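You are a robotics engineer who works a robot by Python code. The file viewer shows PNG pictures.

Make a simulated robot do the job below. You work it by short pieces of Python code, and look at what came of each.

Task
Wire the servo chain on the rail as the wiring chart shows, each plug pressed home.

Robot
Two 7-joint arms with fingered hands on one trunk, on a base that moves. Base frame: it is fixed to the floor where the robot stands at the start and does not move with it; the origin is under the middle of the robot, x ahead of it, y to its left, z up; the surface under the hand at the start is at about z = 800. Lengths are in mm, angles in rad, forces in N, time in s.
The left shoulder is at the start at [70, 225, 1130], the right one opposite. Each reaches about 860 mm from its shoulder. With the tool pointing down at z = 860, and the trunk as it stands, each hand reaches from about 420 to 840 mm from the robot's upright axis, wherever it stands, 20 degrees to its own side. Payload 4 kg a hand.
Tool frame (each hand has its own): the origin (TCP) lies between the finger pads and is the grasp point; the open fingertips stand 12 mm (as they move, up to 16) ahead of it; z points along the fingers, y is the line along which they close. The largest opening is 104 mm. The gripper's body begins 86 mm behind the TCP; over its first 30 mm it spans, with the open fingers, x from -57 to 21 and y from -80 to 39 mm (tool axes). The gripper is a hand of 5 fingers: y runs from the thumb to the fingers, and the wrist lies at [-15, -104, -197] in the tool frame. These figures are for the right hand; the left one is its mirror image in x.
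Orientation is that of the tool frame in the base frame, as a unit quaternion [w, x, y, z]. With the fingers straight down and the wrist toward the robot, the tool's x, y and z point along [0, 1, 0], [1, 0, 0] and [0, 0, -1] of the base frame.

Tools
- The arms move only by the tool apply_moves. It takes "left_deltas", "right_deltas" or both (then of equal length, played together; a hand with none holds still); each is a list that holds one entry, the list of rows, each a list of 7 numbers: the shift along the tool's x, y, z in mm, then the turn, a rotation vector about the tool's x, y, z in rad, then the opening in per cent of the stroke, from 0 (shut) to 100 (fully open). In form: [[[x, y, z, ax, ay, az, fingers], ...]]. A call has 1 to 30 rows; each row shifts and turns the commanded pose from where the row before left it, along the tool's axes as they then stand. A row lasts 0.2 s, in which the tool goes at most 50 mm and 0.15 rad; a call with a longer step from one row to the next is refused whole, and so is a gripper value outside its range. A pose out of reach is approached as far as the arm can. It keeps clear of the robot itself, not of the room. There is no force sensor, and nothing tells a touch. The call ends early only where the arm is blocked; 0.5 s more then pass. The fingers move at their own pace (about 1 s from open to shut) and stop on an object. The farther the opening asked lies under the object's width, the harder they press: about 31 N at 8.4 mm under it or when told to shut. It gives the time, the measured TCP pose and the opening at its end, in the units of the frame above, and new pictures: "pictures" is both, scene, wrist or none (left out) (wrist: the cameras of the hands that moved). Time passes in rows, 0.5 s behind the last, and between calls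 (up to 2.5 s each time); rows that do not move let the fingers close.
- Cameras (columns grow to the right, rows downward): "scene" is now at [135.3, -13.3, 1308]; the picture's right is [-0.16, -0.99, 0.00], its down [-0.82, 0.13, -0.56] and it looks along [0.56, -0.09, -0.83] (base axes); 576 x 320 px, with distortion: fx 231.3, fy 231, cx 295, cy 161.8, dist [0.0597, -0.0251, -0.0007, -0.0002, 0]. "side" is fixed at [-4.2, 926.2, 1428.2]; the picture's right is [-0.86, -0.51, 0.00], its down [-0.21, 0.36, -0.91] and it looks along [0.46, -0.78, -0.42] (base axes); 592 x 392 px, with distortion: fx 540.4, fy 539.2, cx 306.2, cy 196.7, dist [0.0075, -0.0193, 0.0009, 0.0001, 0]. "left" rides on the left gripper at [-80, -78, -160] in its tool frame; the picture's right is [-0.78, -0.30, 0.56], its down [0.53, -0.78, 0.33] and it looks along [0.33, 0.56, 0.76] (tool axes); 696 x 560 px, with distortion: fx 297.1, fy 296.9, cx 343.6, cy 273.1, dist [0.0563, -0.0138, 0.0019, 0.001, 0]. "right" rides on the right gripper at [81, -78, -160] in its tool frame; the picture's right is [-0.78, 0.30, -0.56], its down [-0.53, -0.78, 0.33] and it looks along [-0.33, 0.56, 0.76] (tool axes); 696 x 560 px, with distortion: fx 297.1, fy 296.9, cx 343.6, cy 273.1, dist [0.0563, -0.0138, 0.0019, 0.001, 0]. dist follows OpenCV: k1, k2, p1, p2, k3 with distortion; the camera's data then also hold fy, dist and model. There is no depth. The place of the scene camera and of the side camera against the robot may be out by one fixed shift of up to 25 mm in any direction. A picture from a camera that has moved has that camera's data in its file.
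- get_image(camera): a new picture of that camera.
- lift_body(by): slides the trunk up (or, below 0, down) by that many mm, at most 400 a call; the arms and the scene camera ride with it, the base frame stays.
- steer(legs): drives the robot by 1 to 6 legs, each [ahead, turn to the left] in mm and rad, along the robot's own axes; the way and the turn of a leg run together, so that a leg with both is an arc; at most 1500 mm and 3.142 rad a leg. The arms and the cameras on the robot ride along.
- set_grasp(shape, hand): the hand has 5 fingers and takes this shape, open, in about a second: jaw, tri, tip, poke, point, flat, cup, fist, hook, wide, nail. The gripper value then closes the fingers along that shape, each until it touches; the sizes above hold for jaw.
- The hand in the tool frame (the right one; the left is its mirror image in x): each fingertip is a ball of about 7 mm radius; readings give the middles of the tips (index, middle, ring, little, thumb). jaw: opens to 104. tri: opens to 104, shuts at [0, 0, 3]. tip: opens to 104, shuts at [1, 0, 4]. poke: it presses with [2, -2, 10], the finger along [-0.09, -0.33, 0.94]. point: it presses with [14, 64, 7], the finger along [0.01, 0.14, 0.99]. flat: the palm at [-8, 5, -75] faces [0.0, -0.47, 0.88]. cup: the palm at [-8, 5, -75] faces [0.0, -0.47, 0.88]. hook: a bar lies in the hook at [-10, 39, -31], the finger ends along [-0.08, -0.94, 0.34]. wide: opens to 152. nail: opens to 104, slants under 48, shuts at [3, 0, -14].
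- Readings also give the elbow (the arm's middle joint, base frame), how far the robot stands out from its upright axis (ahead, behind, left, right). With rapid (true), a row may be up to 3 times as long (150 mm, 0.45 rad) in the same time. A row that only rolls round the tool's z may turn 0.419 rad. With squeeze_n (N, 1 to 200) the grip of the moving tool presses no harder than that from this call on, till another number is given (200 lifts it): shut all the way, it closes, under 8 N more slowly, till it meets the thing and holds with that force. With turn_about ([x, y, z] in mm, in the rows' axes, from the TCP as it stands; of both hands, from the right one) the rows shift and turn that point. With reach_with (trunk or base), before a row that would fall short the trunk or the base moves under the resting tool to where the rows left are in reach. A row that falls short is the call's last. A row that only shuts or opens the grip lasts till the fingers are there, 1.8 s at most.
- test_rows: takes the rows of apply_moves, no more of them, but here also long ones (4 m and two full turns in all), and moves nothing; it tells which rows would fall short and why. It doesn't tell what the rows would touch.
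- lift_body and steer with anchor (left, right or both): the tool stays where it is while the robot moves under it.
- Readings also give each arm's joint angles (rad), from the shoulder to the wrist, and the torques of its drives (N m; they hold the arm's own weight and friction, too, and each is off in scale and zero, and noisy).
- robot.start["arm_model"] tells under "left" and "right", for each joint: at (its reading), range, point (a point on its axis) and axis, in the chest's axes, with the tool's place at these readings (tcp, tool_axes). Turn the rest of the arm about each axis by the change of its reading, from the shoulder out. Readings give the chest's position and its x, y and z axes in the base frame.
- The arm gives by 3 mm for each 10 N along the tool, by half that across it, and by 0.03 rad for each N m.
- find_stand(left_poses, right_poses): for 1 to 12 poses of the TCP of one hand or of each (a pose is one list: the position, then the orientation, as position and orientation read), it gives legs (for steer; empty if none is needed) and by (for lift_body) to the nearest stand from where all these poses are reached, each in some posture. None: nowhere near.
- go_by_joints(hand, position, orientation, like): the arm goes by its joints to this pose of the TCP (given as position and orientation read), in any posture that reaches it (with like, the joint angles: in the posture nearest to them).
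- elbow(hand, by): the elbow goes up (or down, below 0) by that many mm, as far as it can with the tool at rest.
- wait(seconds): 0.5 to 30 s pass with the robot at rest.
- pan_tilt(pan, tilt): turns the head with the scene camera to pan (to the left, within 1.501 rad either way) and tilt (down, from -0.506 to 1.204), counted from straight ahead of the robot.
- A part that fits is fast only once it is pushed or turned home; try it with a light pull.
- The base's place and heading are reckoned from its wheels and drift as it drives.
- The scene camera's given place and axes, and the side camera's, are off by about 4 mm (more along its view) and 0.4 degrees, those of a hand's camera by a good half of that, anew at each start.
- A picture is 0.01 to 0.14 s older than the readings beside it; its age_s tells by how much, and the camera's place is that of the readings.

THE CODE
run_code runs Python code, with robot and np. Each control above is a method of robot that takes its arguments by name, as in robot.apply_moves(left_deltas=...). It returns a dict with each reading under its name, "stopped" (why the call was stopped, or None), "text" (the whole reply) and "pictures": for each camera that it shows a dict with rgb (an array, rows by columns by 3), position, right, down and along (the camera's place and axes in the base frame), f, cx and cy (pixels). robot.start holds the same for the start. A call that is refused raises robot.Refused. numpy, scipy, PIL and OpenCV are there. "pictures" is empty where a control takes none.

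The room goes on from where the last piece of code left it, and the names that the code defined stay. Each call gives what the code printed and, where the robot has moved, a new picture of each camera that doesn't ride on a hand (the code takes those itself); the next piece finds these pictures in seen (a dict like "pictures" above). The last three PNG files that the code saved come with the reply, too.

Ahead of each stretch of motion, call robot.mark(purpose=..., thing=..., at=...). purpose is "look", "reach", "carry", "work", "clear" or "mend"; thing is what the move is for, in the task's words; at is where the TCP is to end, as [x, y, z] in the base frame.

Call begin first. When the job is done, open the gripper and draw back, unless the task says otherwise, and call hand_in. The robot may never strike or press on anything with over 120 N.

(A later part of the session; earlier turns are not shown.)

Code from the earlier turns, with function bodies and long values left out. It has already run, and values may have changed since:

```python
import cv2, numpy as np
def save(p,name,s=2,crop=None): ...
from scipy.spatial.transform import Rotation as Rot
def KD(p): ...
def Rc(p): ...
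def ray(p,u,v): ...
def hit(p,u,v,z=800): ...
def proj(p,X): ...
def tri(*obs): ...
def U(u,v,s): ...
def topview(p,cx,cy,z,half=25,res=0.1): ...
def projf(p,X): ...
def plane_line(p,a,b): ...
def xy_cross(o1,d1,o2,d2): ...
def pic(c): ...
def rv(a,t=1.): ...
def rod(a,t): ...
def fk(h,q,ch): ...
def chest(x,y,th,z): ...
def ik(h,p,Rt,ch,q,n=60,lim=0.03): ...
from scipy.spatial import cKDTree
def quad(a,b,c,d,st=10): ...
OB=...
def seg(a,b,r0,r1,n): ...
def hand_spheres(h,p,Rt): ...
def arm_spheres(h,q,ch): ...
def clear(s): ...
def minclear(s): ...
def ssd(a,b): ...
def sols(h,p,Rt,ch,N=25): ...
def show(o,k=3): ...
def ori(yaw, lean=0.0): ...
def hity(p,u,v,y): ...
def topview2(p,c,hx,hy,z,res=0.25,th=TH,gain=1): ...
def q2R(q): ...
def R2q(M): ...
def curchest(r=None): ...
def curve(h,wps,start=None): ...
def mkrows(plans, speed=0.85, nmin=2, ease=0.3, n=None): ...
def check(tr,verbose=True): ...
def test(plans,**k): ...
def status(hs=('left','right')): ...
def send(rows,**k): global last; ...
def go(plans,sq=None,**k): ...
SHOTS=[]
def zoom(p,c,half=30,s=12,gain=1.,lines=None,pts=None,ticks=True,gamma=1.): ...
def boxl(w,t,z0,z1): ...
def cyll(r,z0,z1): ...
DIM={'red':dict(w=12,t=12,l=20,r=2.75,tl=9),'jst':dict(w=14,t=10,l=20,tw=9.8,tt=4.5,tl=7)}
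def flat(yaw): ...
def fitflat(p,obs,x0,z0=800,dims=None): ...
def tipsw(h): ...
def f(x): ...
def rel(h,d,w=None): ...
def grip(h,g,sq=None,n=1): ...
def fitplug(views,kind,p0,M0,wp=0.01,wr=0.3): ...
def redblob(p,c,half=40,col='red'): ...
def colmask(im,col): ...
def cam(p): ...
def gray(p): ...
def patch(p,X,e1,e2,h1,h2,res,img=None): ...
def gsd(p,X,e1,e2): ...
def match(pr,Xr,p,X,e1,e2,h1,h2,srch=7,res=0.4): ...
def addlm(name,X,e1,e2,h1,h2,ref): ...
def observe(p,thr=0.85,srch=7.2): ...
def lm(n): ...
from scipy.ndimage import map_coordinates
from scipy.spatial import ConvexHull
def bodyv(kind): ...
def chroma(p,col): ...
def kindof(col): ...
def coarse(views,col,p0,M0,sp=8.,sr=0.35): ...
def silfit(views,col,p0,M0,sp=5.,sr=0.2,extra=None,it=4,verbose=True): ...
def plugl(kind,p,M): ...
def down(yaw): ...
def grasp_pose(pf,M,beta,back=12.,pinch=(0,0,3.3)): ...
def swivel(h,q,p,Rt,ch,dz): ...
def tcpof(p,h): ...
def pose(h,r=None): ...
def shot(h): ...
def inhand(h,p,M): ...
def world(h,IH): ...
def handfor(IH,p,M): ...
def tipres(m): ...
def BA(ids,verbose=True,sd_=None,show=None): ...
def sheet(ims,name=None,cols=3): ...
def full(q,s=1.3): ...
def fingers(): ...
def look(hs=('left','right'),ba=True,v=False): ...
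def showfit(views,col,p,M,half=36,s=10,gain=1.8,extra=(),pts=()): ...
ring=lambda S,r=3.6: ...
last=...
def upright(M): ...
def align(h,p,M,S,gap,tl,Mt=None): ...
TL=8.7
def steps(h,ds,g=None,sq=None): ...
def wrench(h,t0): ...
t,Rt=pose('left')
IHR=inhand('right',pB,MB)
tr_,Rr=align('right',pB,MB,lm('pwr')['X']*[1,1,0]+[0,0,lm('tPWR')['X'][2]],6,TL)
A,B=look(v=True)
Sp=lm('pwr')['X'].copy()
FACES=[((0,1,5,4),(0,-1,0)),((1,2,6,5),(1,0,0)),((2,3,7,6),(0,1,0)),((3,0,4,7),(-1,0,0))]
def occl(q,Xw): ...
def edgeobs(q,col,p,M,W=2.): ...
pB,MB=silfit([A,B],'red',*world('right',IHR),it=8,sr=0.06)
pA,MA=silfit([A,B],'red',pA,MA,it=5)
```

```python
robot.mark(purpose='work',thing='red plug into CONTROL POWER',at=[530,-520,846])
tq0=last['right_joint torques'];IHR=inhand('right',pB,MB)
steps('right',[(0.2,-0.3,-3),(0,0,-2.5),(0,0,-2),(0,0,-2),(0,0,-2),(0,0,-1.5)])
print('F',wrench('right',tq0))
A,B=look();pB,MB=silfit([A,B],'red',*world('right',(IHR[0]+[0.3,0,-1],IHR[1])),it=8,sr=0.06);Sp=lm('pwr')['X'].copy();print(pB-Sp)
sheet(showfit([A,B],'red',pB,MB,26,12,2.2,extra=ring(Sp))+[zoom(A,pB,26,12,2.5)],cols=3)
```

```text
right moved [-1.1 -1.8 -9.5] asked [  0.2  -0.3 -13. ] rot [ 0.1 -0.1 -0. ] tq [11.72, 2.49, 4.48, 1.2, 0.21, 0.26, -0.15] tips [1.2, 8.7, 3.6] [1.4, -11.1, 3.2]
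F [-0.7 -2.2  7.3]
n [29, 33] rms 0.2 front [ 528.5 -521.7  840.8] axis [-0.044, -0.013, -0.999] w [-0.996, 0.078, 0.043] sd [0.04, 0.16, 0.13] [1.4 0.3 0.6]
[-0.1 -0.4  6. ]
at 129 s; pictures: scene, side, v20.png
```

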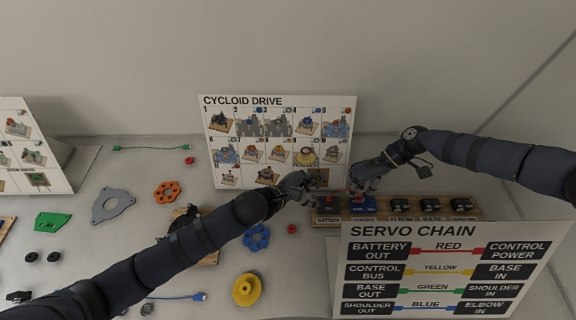

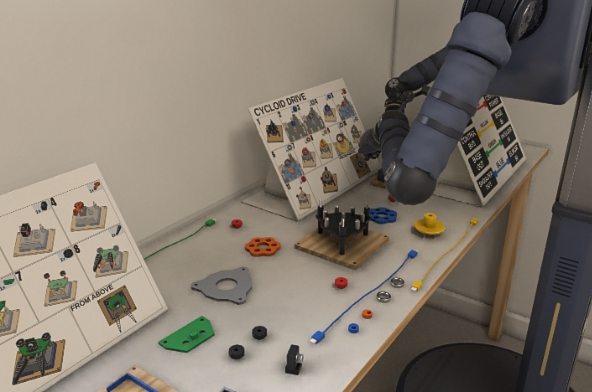

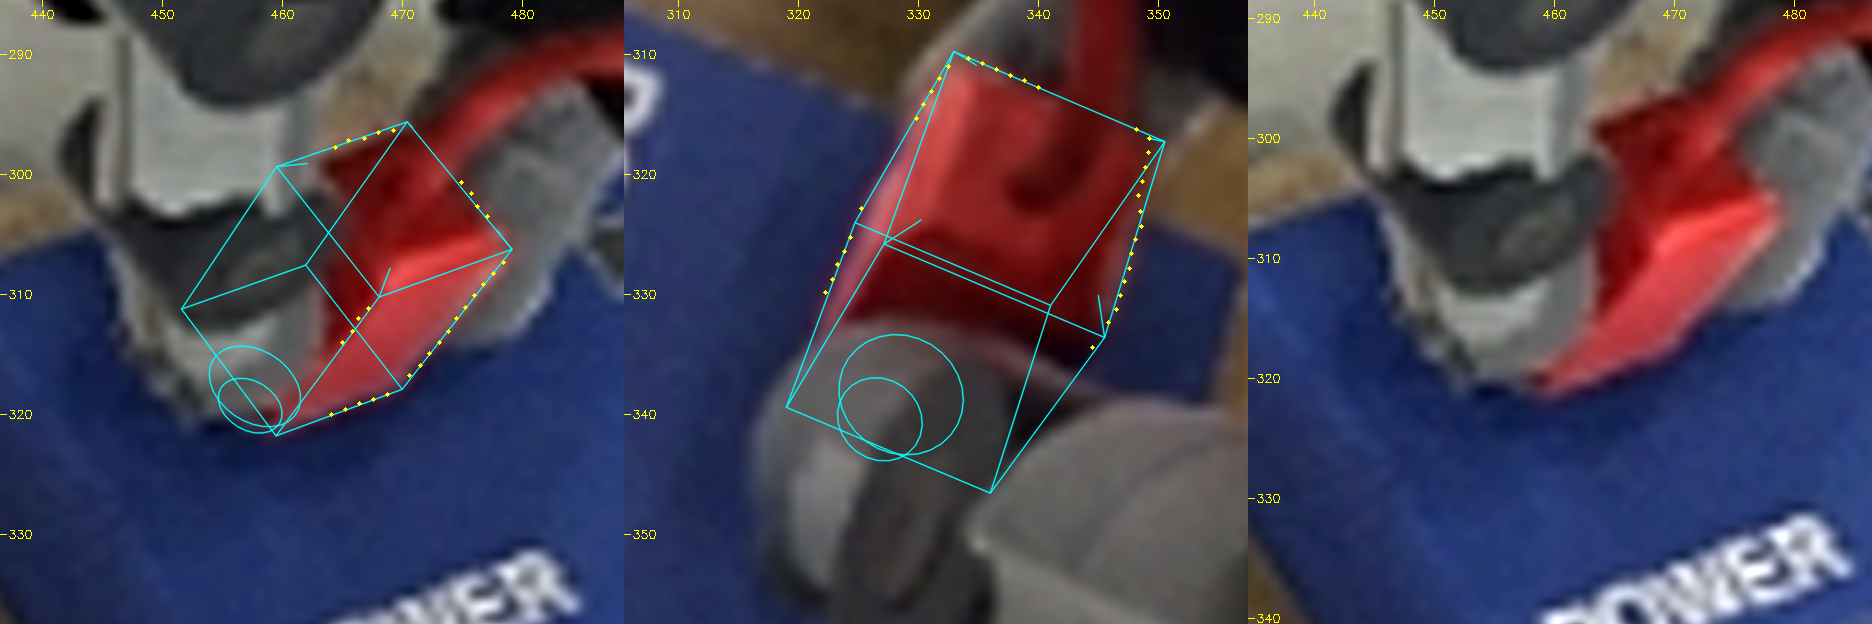

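```python
steps('right',[(0,0,-2)]*6)
print('F',wrench('right',tq0))
A,B=look();pB,MB=silfit([A,B],'red',pB+[0,0,-4.5],MB,it=8,sr=0.06);Sp=lm('pwr')['X'].copy();print(pB-Sp)
sheet(showfit([A,B],'red',pB,MB,26,12,2.2,extra=ring(Sp))+[zoom(A,pB,26,12,2.5)],cols=3)
```

```text
right moved [ 3.5  0.4 -5.6] asked [  0   0 -12] rot [-0.1  0.3 -0.1] tq [7.3, 1.0, 0.58, -0.09, -0.89, 1.37, -0.4] tips [0.5, 10.4, 3.7] [3.1, -11.4, 3.2]
F [-1.2 -5.  21.6]
n [34, 39] rms 0.18 front [ 528.6 -521.4  835.4] axis [-0.078, -0.01, -0.997] w [-0.99, 0.12, 0.077] sd [0.04, 0.11, 0.12] [1.  0.3 0.5]
[-0.1 -0.1  0.6]
at 130 s; pictures: scene, side, v21.png
```

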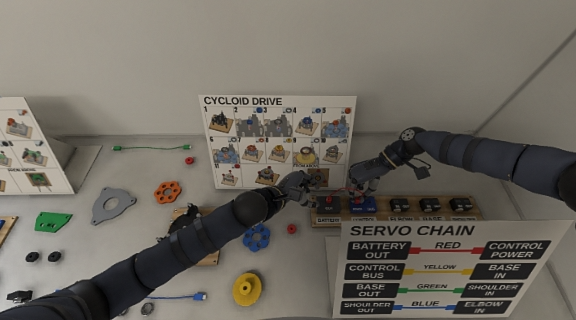

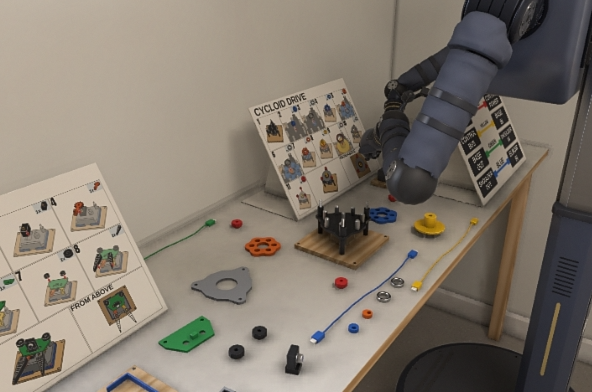

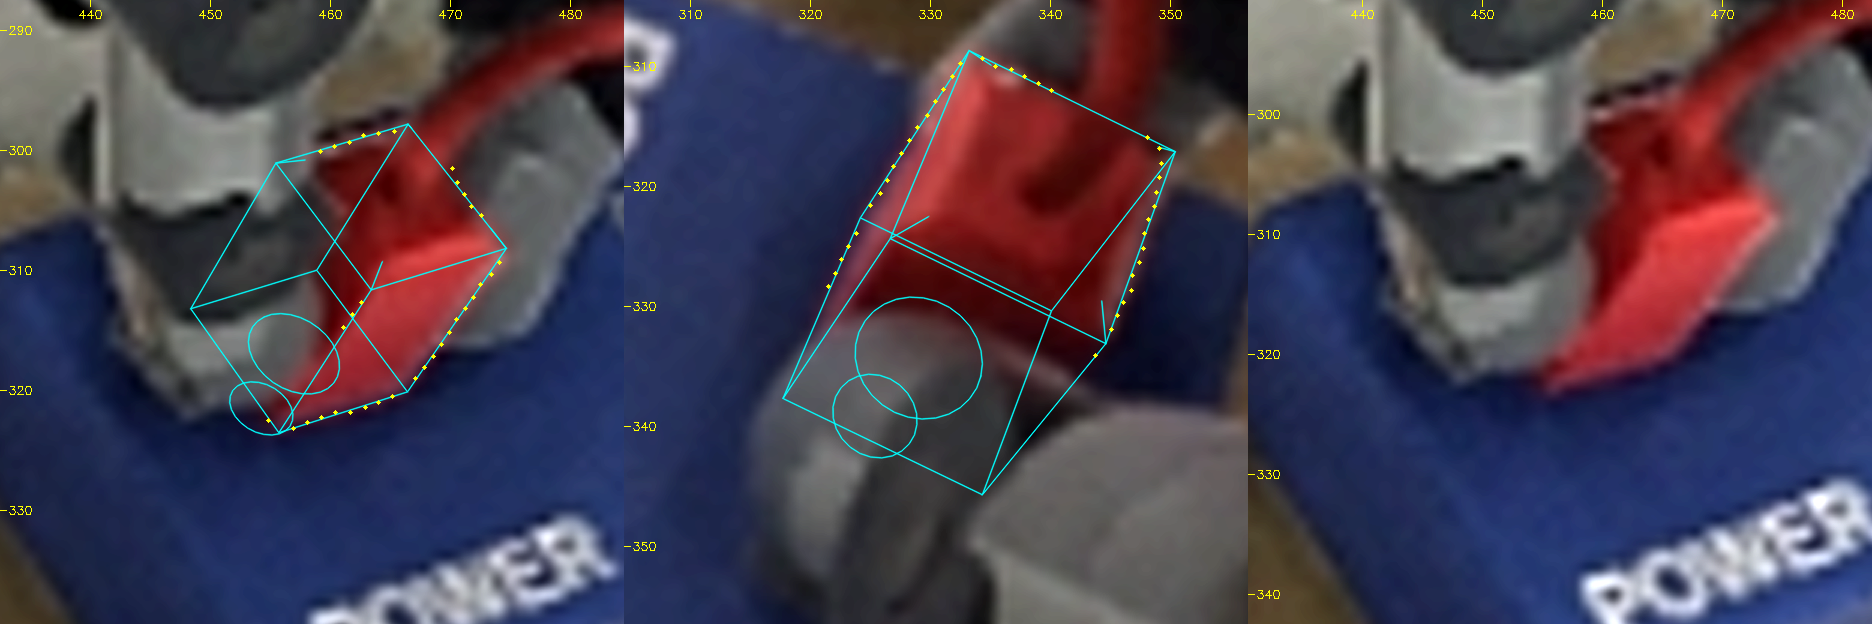

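```python
steps('right',[(-1.5,0,0),(-1.5,0,0)])
print('F',wrench('right',tq0))
A,B=look();pB,MB=silfit([A,B],'red',pB,MB,it=8,sr=0.06);Sp=lm('pwr')['X'].copy();print(pB-Sp)
steps('right',[(1,0,4),(1,0,4),(0.5,0,3),(0,0,2),(0,0,1)])
print('F',wrench('right',tq0))
A,B=look();pB,MB=silfit([A,B],'red',pB,MB,it=8,sr=0.06);Sp=lm('pwr')['X'].copy();print(pB-Sp)
sheet(showfit([A,B],'red',pB,MB,26,12,2.2,extra=ring(Sp))+[zoom(A,pB,26,12,2.5)],cols=3)
```

```text
right moved [-2.3 -1.6  0.4] asked [-3.  0.  0.] rot [-0.2 -0.1 -0.1] tq [5.48, 1.71, -0.53, 1.17, -0.9, 0.74, -0.28] tips [0.5, 10.4, 3.7] [2.3, -11.5, 1.6]
F [ 3.4 -4.4 20.3]
n [33, 40] rms 0.19 front [ 528.5 -521.2  835.3] axis [-0.054, -0.004, -0.999] w [-0.991, 0.12, 0.053] sd [0.04, 0.13, 0.12] [1.2 0.3 0.5]
[-0.2  0.2  0.6]
right moved [-0.9  0.9  3.6] asked [ 2.5  0.  14. ] rot [0.1 0.3 0.2] tq [16.73, 2.78, 7.73, 3.4, 1.81, -0.79, 0.23] tips [0.5, 10.4, 3.7] [-1.0, -10.7, 3.0]
F [ 0.4 -1.  -7.8]
n [22, 40] rms 0.2 front [ 528.3 -522.2  836. ] axis [-0.003, -0.02, -1.0] w [-1.0, -0.023, 0.004] sd [0.04, 0.2, 0.14] [1.7 0.3 0.6]
[-0.4 -0.7  1.3]
at 132 s; pictures: scene, side, v22.png
```

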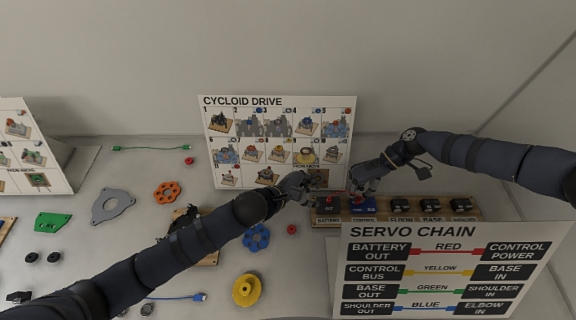

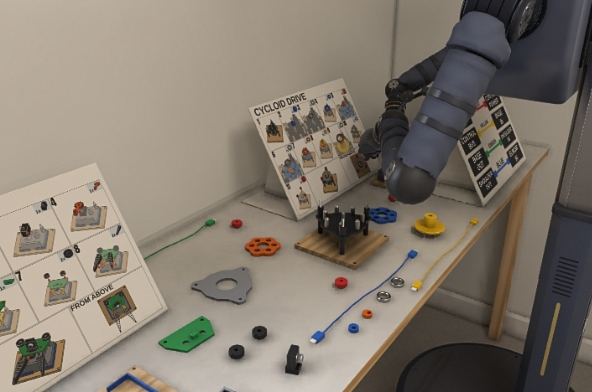

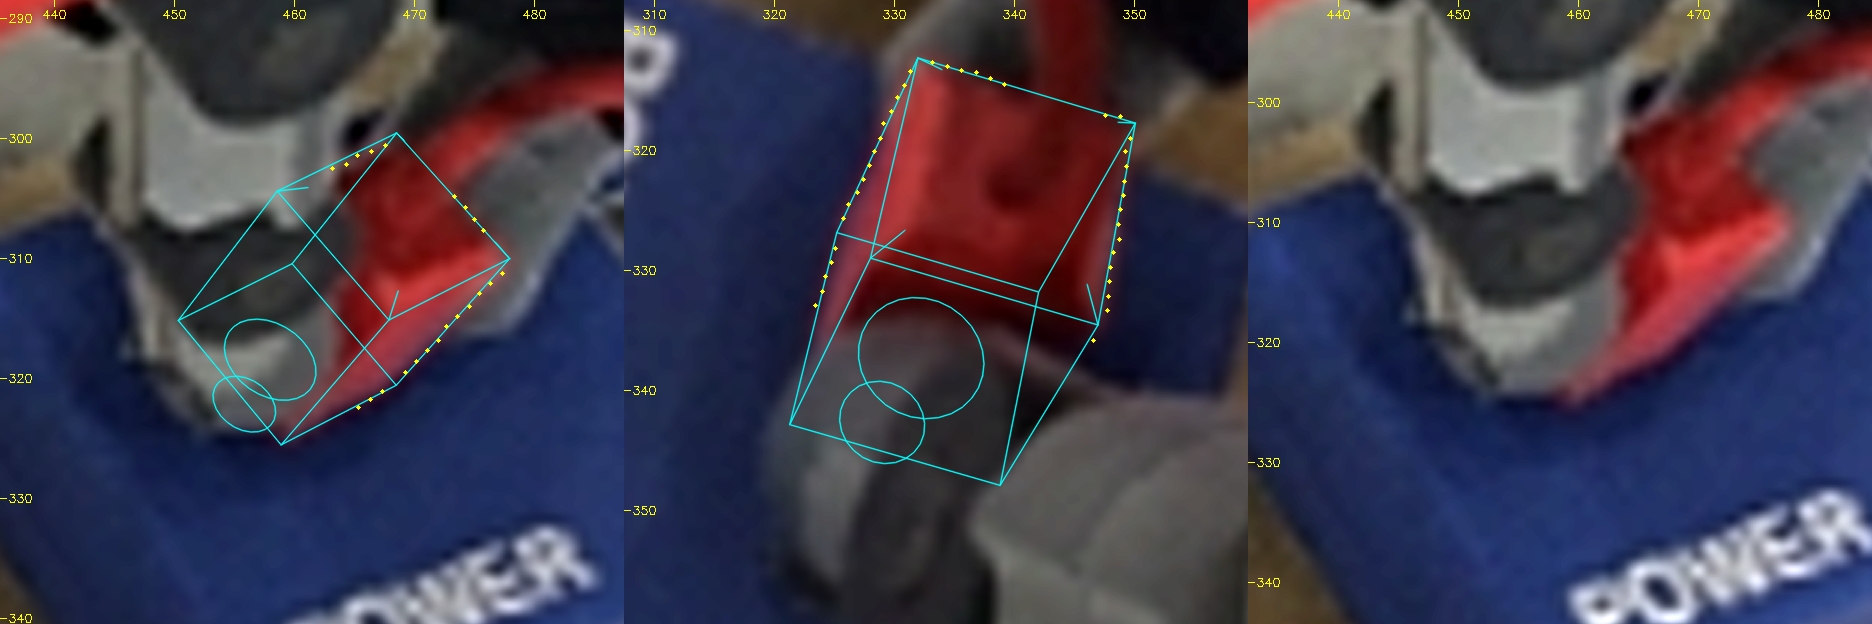

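```python
steps('right',[(-0.7,0,-4),(-0.8,0,-4),(-0.5,0,-3)])
print('F',wrench('right',tq0))
A,B=look();pB,MB=silfit([A,B],'red',pB,MB,it=8,sr=0.06);Sp=lm('pwr')['X'].copy();print(pB-Sp)
robot.mark(purpose='clear',thing='red plug in CONTROL POWER',at=[560,-540,930])
steps('right',[(0.7,0,3.5),(0.8,0,3.5)]);print('F',wrench('right',tq0));grip('right',35)
t,Rt=pose('right')
go({'right':[(t+[12,-3,25],Rt,35),(t+[28,-25,75],ori(90,-21),35)]},speed=0.5)
A,B=look();pB,MB=silfit([A,B],'red',pB,MB,it=8);Sp=lm('pwr')['X'].copy();print('B',pB-Sp)
pA,MA=silfit([A,B],'red',pA,MA,it=5);print('A',pA-lm('bat')['X'])
sheet(showfit([A,B],'red',pB,MB,26,12,2.2,extra=ring(Sp))+[zoom(A,pB,26,12,2.5)],cols=3);sheet([full(A),full(B)])
```

```text
right moved [ 1.8  0.6 -2.4] asked [ -2.   0. -11.] rot [ 0.2 -0.3 -0.2] tq [10.42, 1.57, 2.55, 1.75, -0.08, 0.36, -0.14] tips [1.4, 8.7, 3.4] [2.6, -10.7, 3.2]
F [ 0.9 -3.7 10.5]
n [32, 40] rms 0.19 front [ 528.2 -521.3  835.6] axis [-0.015, -0.022, -1.0] w [-0.995, 0.1, 0.012] sd [0.04, 0.15, 0.13] [1.5 0.3 0.5]
[-0.6  0.2  0.9]
right moved [-2.  -0.6 -0.3] asked [1.5 0.  7. ] rot [-0.1  0.2  0.1] tq [13.86, 3.16, 5.86, 2.5, 1.09, -0.56, 0.13] tips [0.8, 10.0, 4.3] [2.6, -10.7, 3.2]
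F [ 1.3 -0.7 -1.3]
right opening 38.3 [0.0, 24.4, 4.3] [1.1, -27.2, 2.8] [530.4, -520.6, 849.4]
right err [-0.1 -0.3 -1.1] [0.03, -0.13, -0.08]
right [556.3, -546.0, 922.2] open 38.2 q [1.218, 0.822, -1.721, 1.4, 2.196, -1.129, -1.183] elb [383.9, -785.4, 1238.9]
n [53, 49] rms 0.15 front [ 528.6 -521.7  835.5] axis [0.054, -0.045, -0.998] w [-0.989, 0.133, -0.059] sd [0.04, 0.08, 0.14] [0.6 0.4 0.6]
B [-0.2 -0.2  0.7]
n [59, 45] rms 0.18 front [ 535.5 -436.5  845.2] axis [0.006, 0.002, -1.0] w [-0.976, 0.22, -0.006] sd [0.05, 0.07, 0.14] [0.5 0.4 0.7]
A [ 0.2 -0.3  0.4]
at 137 s; pictures: scene, side, v23.png, v24.png
```

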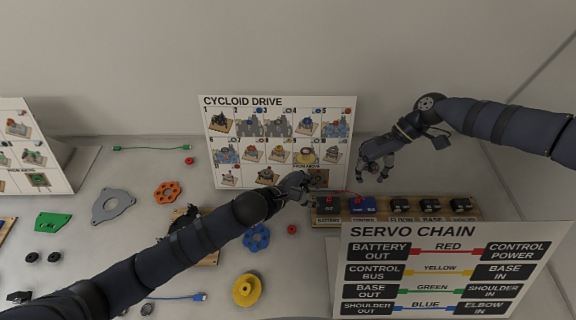

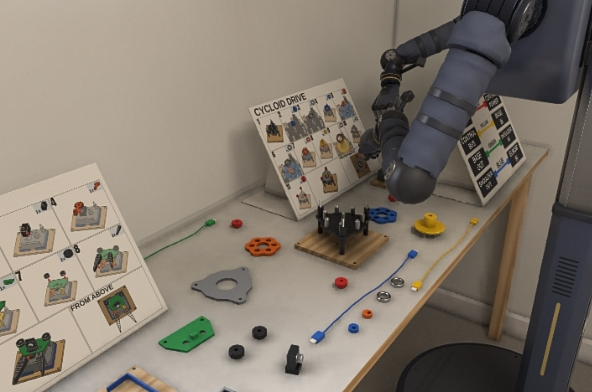

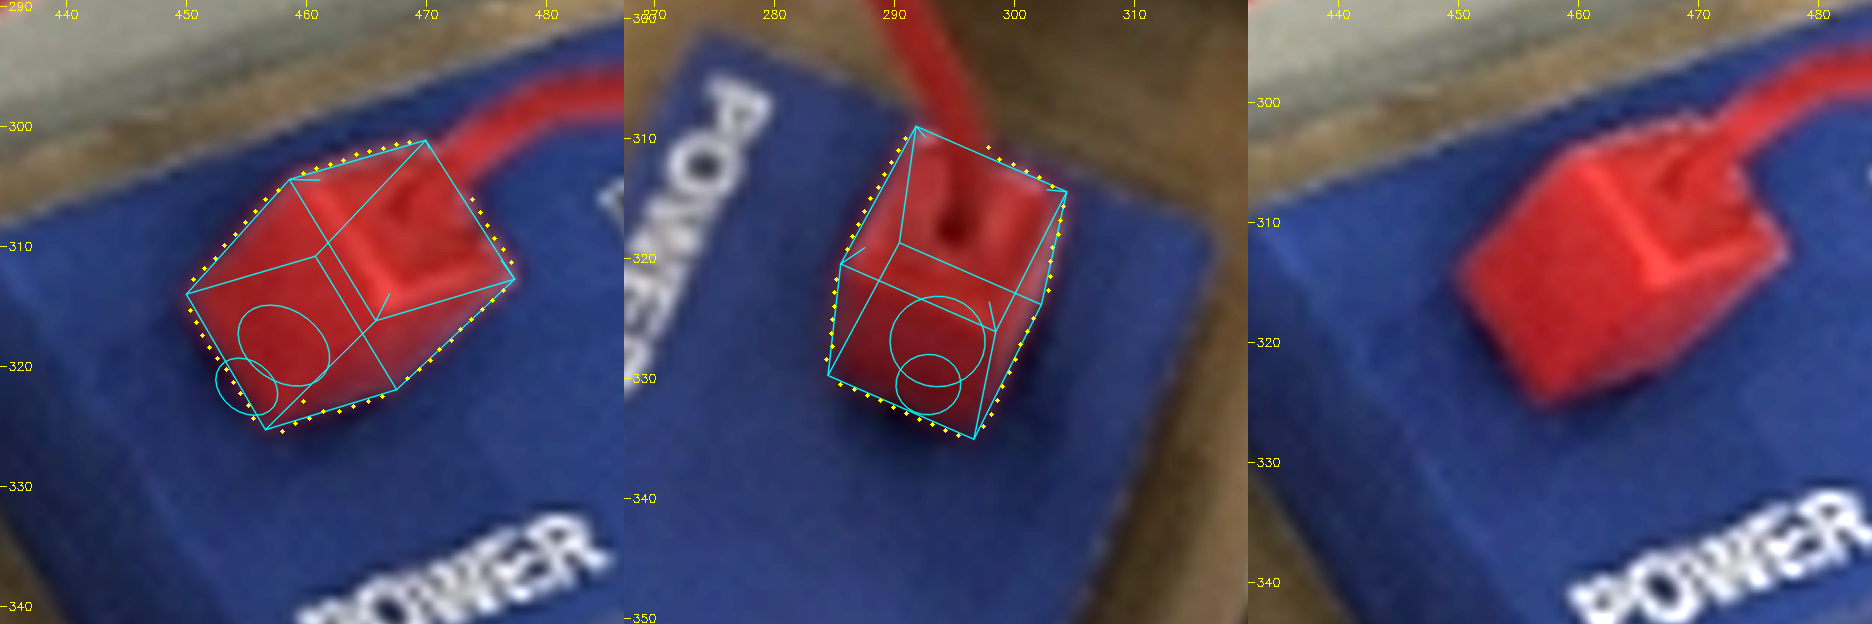

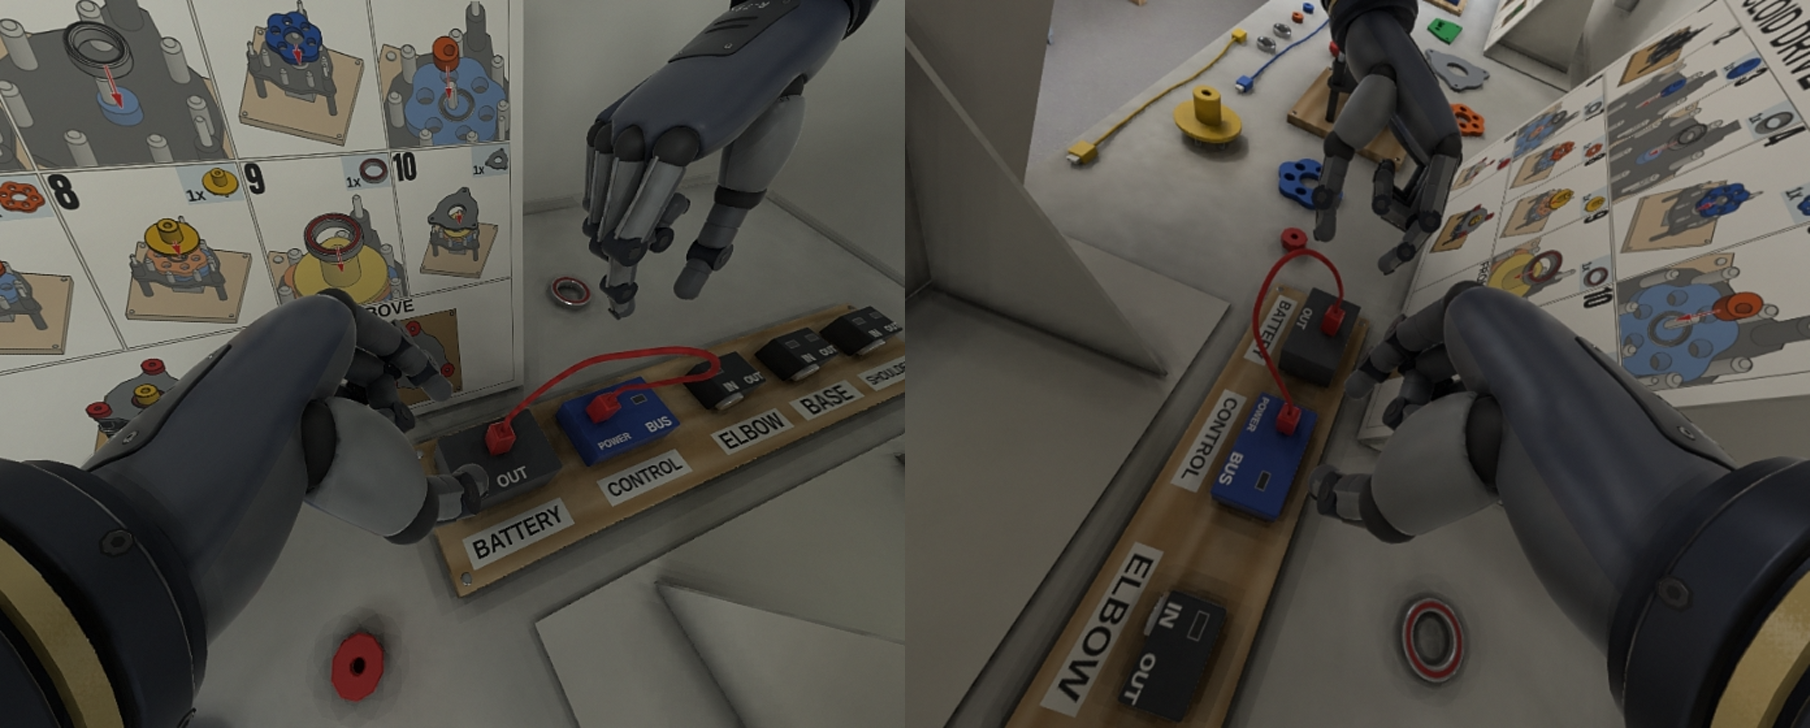

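```python
def tv(q,X,hx=9,hy=12,res=0.05,gain=2.5):return topview2(q,X,hx,hy,X[2],res,gain=gain)
ims=[tv(q,lm(n)['X']) for q in (B,A) for n in ('bus','ein')]
ims+=[zoom(B,(135,118),20,9,1.5),zoom(B,(257,27),20,9,1.5),zoom(B,(261,64),20,9,1.5)]
sheet(ims,cols=4)
for n in ('bus','ein','bin','bout','tBUS','tE','tB'):print(n,lm(n)['X'],len(lm(n)['obs']))
print(hit(B,135,118,808),hit(B,257,27,808),hit(B,261,64,808))
```

```text
bus [ 526.1 -561.1  835.2] 25
ein [ 519.3 -638.8  837.6] 31
bin [ 512.2 -728.3  837.7] 13
bout [ 510.6 -753.3  837.8] 11
tBUS [ 503.9 -559.9  834.7] 51
tE [ 502.2 -650.4  837.6] 28
tB [ 495.9 -740.7  837.8] 13
[ 254.1 -309.1  808. ] [281.1  30.9 808. ] [330.7 -80.6 808. ]
at 137 s; pictures: v25.png
```

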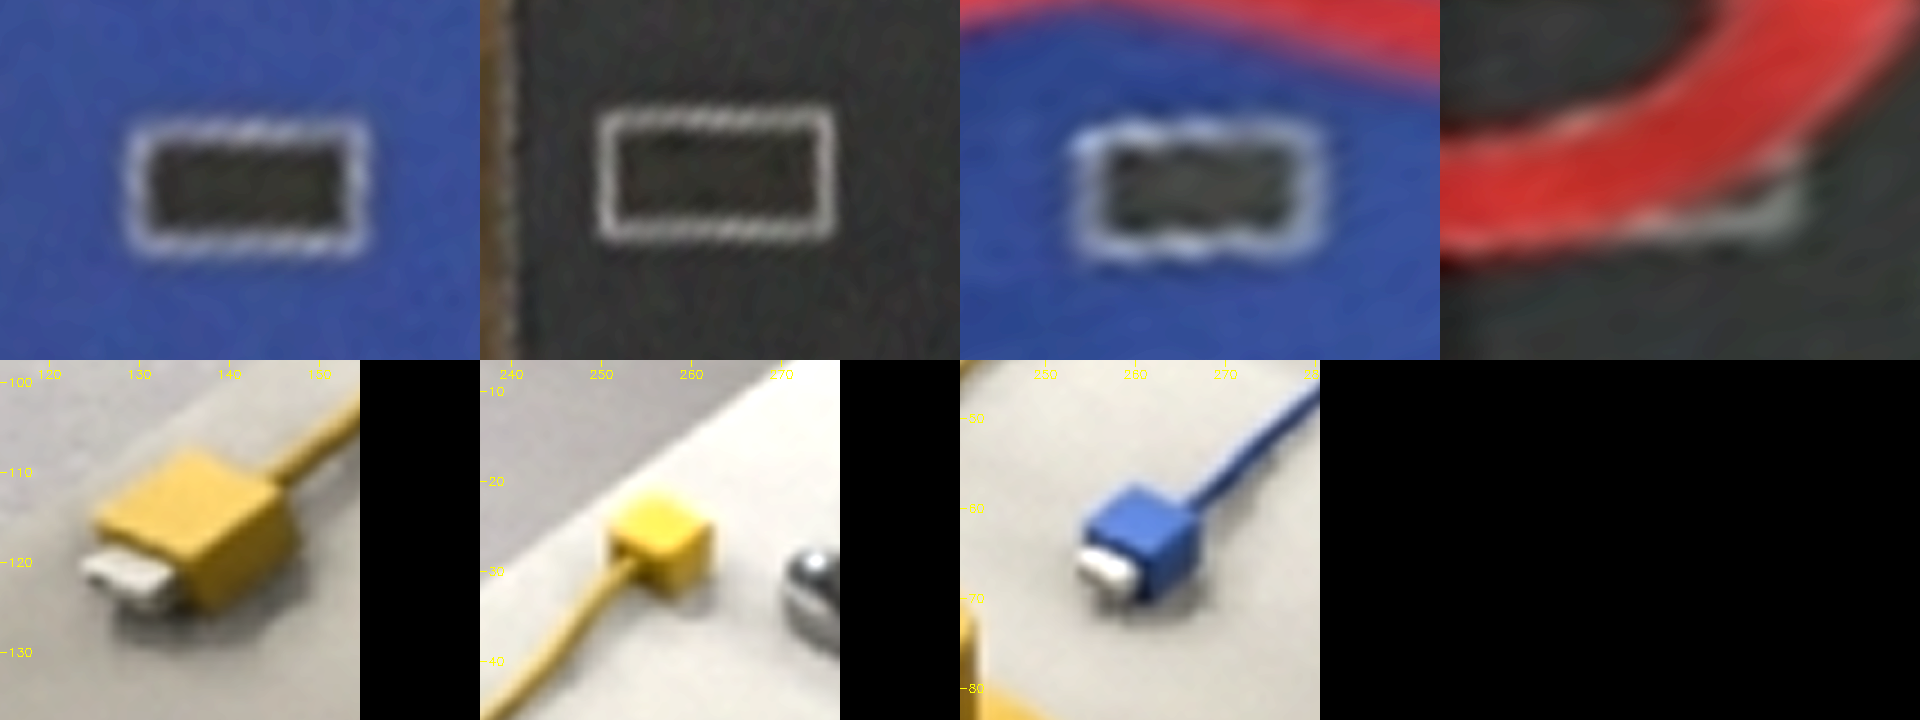

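```python
TH=-0.080;EX=np.array([np.cos(TH),np.sin(TH),0]);EY=np.array([-np.sin(TH),np.cos(TH),0])
OB['drive']=quad((420,25,890),(410,-120,890),(545,-110,890),(555,30,890));OBT={k:cKDTree(v) for k,v in OB.items()}
pl={'left':[((480,-290,975),ori(-5,32),35),((360,-100,965),ori(-3,8),35),((283,30,880),ori(0,-12),35)],
    'right':[((575,-560,975),ori(90,-21),38),((592,-575,1020),ori(90,-21),42),((598,-580,1045),ori(90,-21),45)]}
test(pl,speed=0.8)
```

```text
rows 18 ikerr 0.1843 mutual 110
  left clear (24, 'drive', 11) low 869 q [-1.15, 1.44, -0.6, 2.39, -0.92, -1.23, 1.9] elbow [ 210.7  238.8 1285.8]
  right clear (36, 'cyc', 0) low 912 q [1.43, 0.86, -1.66, 1.35, 2.27, -1.38, -1.11] elbow [ 388.3 -794.1 1289.1]
left hand would fall short: row 7, 8, 9, 10, 11, 12 (row 7: joint 4 at its end (1 is at the shoulder); short by 8.0 mm and 0.017 rad; another posture of the arm reaches the last pose; with reach_with the robot looks for a place from which the rows are in reach)
at 137 s; pictures: scene, side
```

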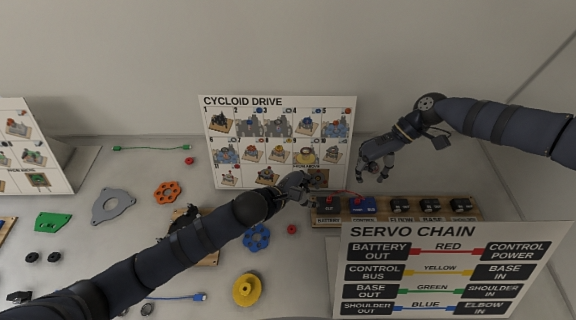

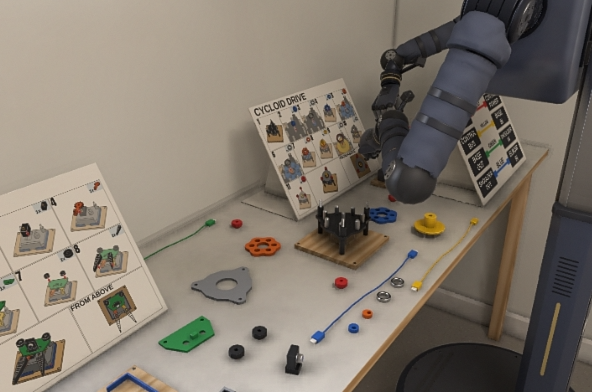

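```python
ch=curchest()
for ln in (-12,0):
    print('lean',ln);show(sols('left',(281,36,811),ori(0,ln),ch,40),5)
for pl in [{'left':[((545,-250,975),ori(-5,35),35),((500,30,965),ori(-8,20),35),((370,110,930),ori(-5,8),35),((290,50,870),ori(0,0),35),((281,38,811),ori(0,0),35)]},
           {'left':[((545,-250,975),ori(-15,35),35),((480,20,965),ori(-30,20),35),((350,70,920),ori(-20,8),35),((285,40,865),ori(0,-5),35),((281,38,811),ori(0,-5),35)]}]:
    test(pl,speed=0.9)
```

```text
lean -12
  n 33
   (100, 'drive') 0.35 [0.1, 1.32, -1.89, 2.16, -0.86, -1.3, 2.07] [ 257.1  224.3 1224.3]
   (100, 'drive') 0.35 [0.32, 1.3, -2.14, 2.16, -0.84, -1.35, 2.11] [ 275.7  220.4 1220.1]
   (100, 'drive') 0.35 [-0.11, 1.33, -1.65, 2.16, -0.88, -1.26, 2.03] [ 241.2  226.6 1227.6]
   (100, 'drive') 0.35 [0.36, 1.29, -2.19, 2.16, -0.84, -1.36, 2.12] [ 279.9  219.4 1219.1]
   (100, 'drive') 0.35 [-0.0, 1.33, -1.77, 2.16, -0.87, -1.28, 2.05] [ 248.9  225.6 1226. ]
lean 0
  n 29
   (100, 'drive') 0.41 [-0.57, 1.41, -1.15, 2.11, -1.06, -0.97, 2.28] [ 223.1  235.2 1260.4]
   (100, 'drive') 0.41 [0.22, 1.41, -2.02, 2.11, 2.11, 1.08, -0.79] [ 261.1  231.5 1253.1]
   (100, 'drive') 0.41 [0.26, 1.41, -2.05, 2.11, -1.03, -1.09, 2.36] [ 262.9  231.2 1252.7]
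   (100, 'drive') 0.41 [-0.39, 1.42, -1.35, 2.11, -1.05, -1.0, 2.3] [ 232.2  234.8 1258.8]
   (100, 'drive') 0.33 [0.42, 1.39, -2.23, 2.11, -1.02, -1.12, 2.38] [ 272.6  229.4 1250.4]
rows 26 ikerr 0.313 mutual 112
  left clear (63, 'drive', 15) low 865 q [1.67, 2.57, -2.57, 2.18, 1.22, -0.38, -0.4] elbow [ -25.2  123.4 1280.3]
every row is in reach
rows 27 ikerr 0.0002 mutual 112
  left clear (50, 'drive', 17) low 800 q [0.68, 1.29, -2.55, 2.13, 2.23, 1.29, -0.81] elbow [ 304.7  218.  1232.1]
every row is in reach
at 137 s; pictures: scene, side
```

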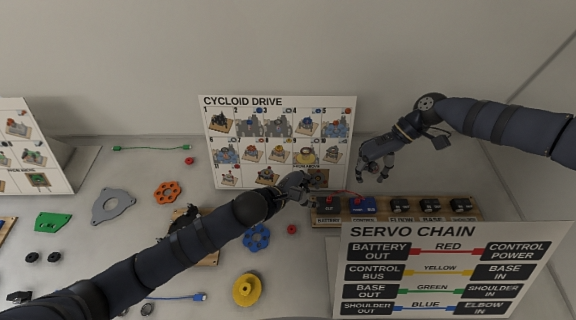

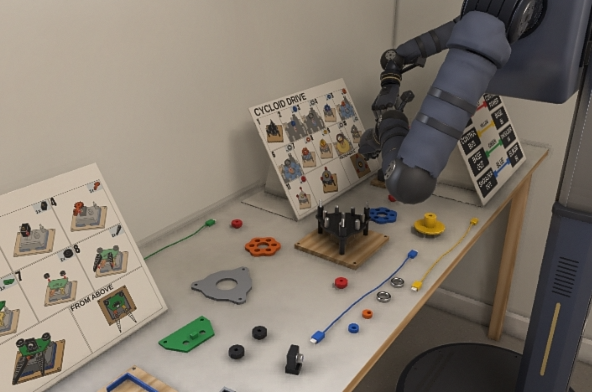

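```python
pl={'left':[((545,-250,975),ori(-15,35),35),((480,20,965),ori(-30,20),35),((350,70,920),ori(-20,8),35),((283,40,865),ori(0,-5),33)],
    'right':[((570,-555,965),ori(90,-21),38),((585,-568,1005),ori(90,-21),40),((594,-577,1030),ori(90,-21),42),((598,-580,1045),ori(90,-21),45)]}
robot.mark(purpose='reach',thing='yellow cable, left plug',at=[281,42,811])
test(pl,speed=0.9);go(pl,speed=0.9)
A,=look(('left',),ba=False);sheet([full(A,2)])
```

```text
rows 24 ikerr 0.0002 mutual 110
  left clear (50, 'drive', 16) low 854 q [0.76, 1.53, -2.57, 2.3, 2.16, 1.17, -0.94] elbow [ 259.9  237.9 1293.3]
  right clear (36, 'cyc', 0) low 912 q [1.43, 0.86, -1.66, 1.35, 2.27, -1.38, -1.11] elbow [ 388.3 -794.1 1289.1]
every row is in reach
left err [-1.1 -0.6 -0.6] [-0.17, -0.24, 0.32]
right err [ 0.7  0.6 -0.8] [0.09, 0.2, 0.13]
left [280.4, 40.6, 863.4] open 36.6 q [0.73, 1.531, -2.543, 2.311, 2.15, 1.18, -0.934] elb [260.1, 237.9, 1289.1]
right [598.7, -578.9, 1045.6] open 46.2 q [1.438, 0.853, -1.662, 1.346, 2.274, -1.393, -1.108] elb [387.3, -790.0, 1286.3]
at 143 s; pictures: scene, side, v26.png
```

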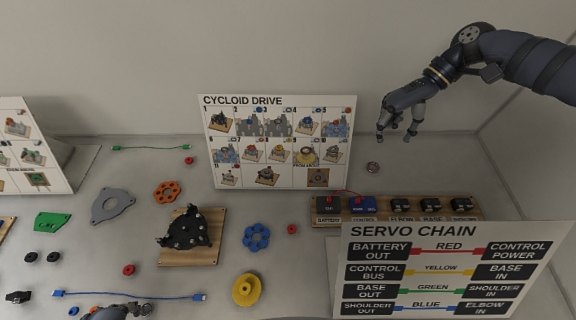

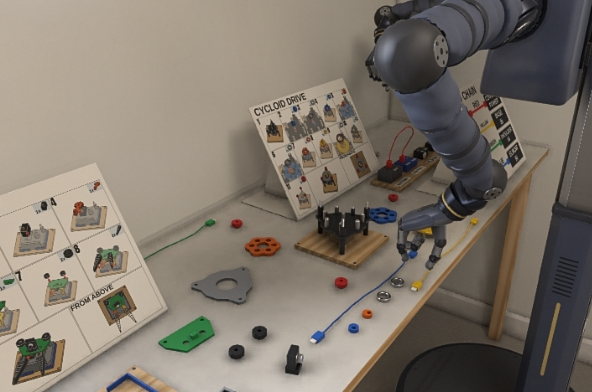

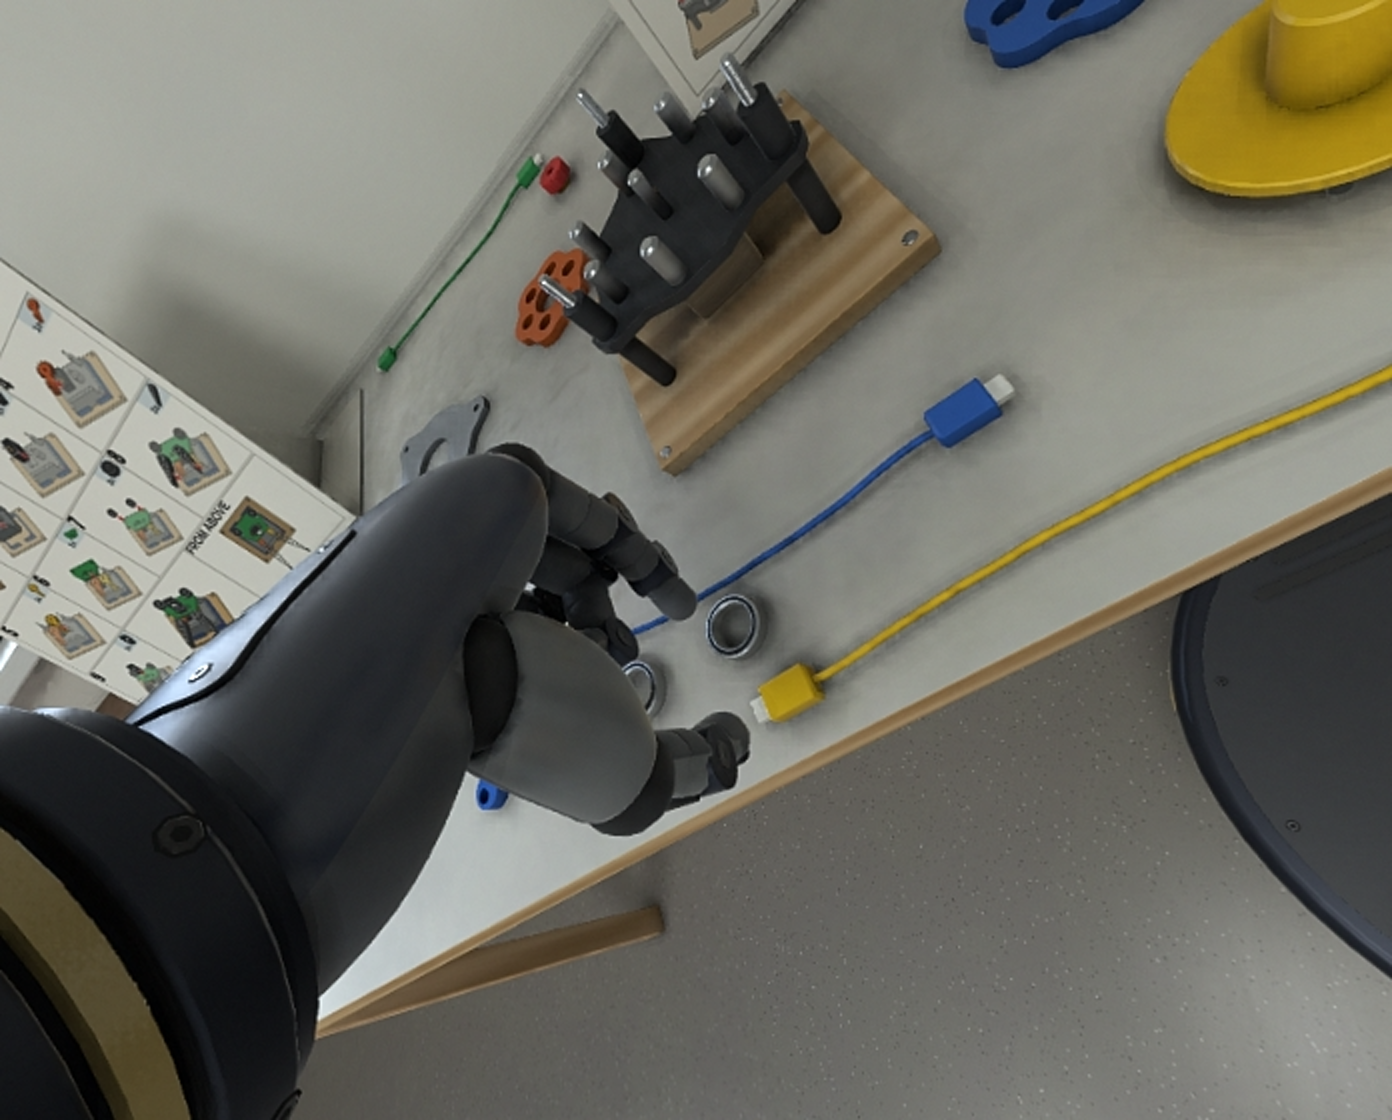

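```python
Bo=cam(SHOTS[-2]);print(Bo['hand'])
def flatprior(z=None,sz=0.3):
    return lambda p,M:np.r_[M[2,0]/0.003,M[2,2]/0.003,((p[2]-z)/sz if z else 0.)]
X,e=tri((A,*U(963,412,2)),(Bo,262,64));print('blueR',X,e)
pb,Mb=coarse([A,Bo],'blue',X+[-1,-10,0],flat(-np.pi/2-0.08),sp=3,sr=0.1);pb,Mb=silfit([A,Bo],'blue',pb,Mb,extra=flatprior())
X=hit(A,*U(789,692,2),pb[2]);print(X)
py,My=coarse([A],'yellow',X+[1,10,0],flat(np.pi/2-0.1),sp=1,sr=0.1);py,My=silfit([A],'yellow',py,My,extra=flatprior(pb[2]))
print('bearing',hit(A,*U(731,626,2),pb[2]+2.5),hit(A,*U(738,657,2),pb[2]+2.5),hit(A,*U(724,594,2),pb[2]+2.5))
sheet(showfit([A],'yellow',py,My,26,12,1.2)+showfit([A,Bo],'blue',pb,Mb,26,12,1.2))
```

```text
right
blueR [329.5 -74.3 804.9] [0.6 0.6]
n [96, 22] rms 0.22 front [327.2 -84.2 805.2] axis [-0.124, -0.992, -0.0] w [0.992, -0.124, 0.004] sd [0.08, 0.05, 0.12] [0.2 0.2 0.4]
[278.6  38.6 805.2]
n [78] rms 0.21 front [279.   48.6 805.2] axis [0.081, 0.997, -0.0] w [-0.997, 0.081, -0.002] sd [0.11, 0.15, 0.28] [0.2 0.2 0.4]
bearing [315.9  47.6 807.7] [302.3  50.9 807.7] [330.7  43.8 807.7]
at 143 s; pictures: v27.png
```

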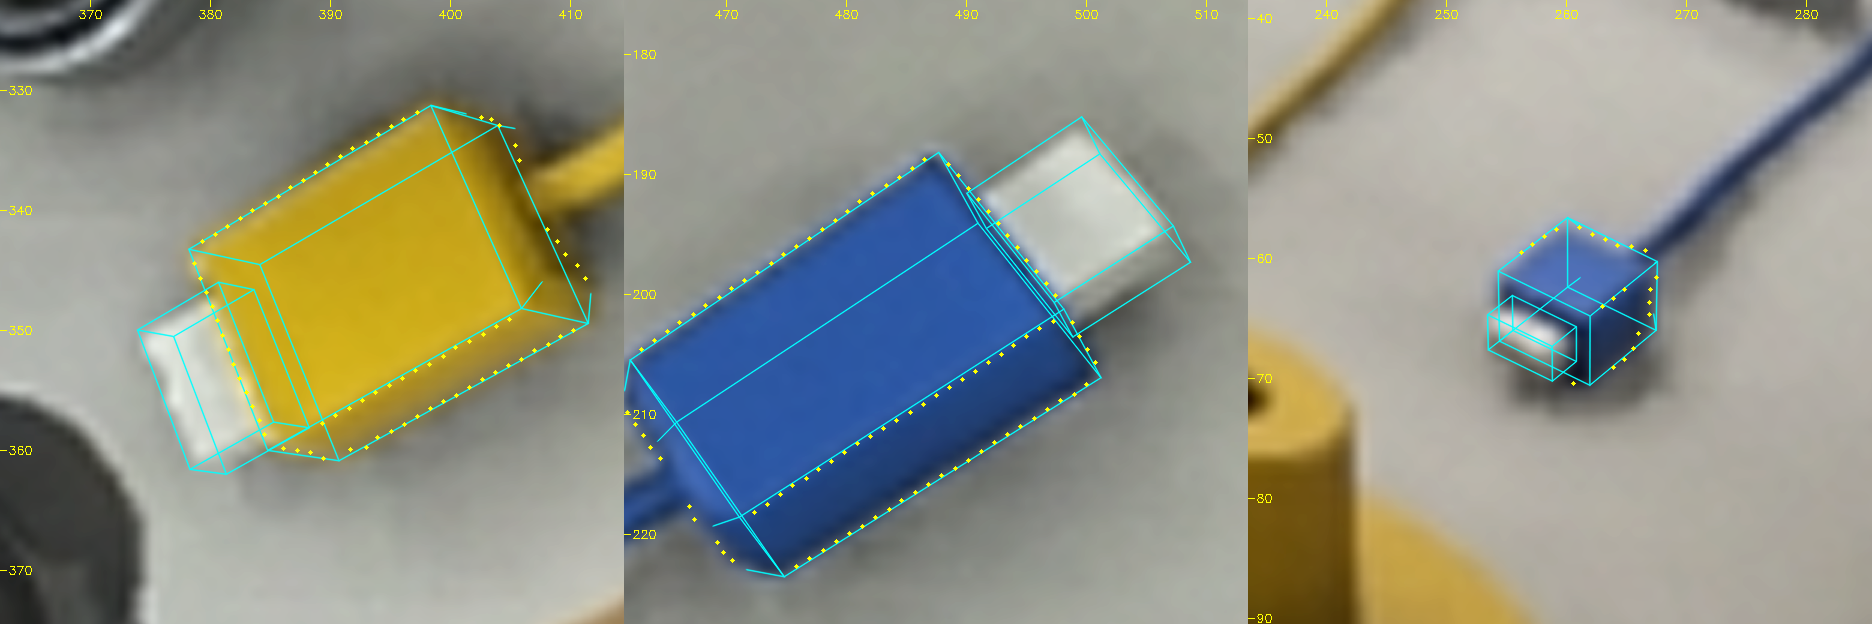

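```python
DIM['jst'].update(w=14.1,t=8.8,l=22.,l1=20.,bv=1.6,tw=9.4,tt=4.,tl=7.)
def tablegrasp(p,M,back,lean,zc=806.3,dy=0.):
    yaw=np.degrees(np.arctan2(M[1,2],M[0,2])-np.pi/2-TH);Rg=ori(yaw,lean);g=p-M[:,2]*back;g[2]=zc
    return g-Rg@np.array([0,-0.8-dy,3.5]),Rg
tg,Rg=tablegrasp(py,My,6.,-5,dy=-2);print(tg)
tq0=last['left_joint torques']
go({'left':[(tg+[0,0,22],Rg,21),(tg+[0,0,9],Rg,20)]},speed=0.4)
A2,=look(('left',),ba=False)
py,My=silfit([A,A2],'yellow',py,My,extra=flatprior());print([(t-py)@My for t in tipsw('left')],last['left_opening'],wrench('left',tq0))
sheet(showfit([A2],'yellow',py,My,50,9,1.2,pts=tipsw('left')))
```

```text
[277.2  42.4 809.8]
left err [ 1.1  0.6 -1.8] [-0.12, 0.32, -0.23]
left [276.3, 43.5, 816.4] open 20.4 q [0.496, 1.379, -2.337, 2.152, 2.183, 1.213, -0.859] elb [276.5, 229.8, 1249.1]
n [80, 61] rms 0.3 front [277.8  46.8 808.7] axis [0.08, 0.997, -0.002] w [-0.997, 0.08, -0.003] sd [0.15, 0.16, 0.33] [0.2 0.2 0.3]
[array([-14.7,   5. ,  -3.5]), array([13.3,  6.4, -3.6])] 20.4 [-0.  -2.4 -6.7]
at 144 s; pictures: scene, side, v28.png
```

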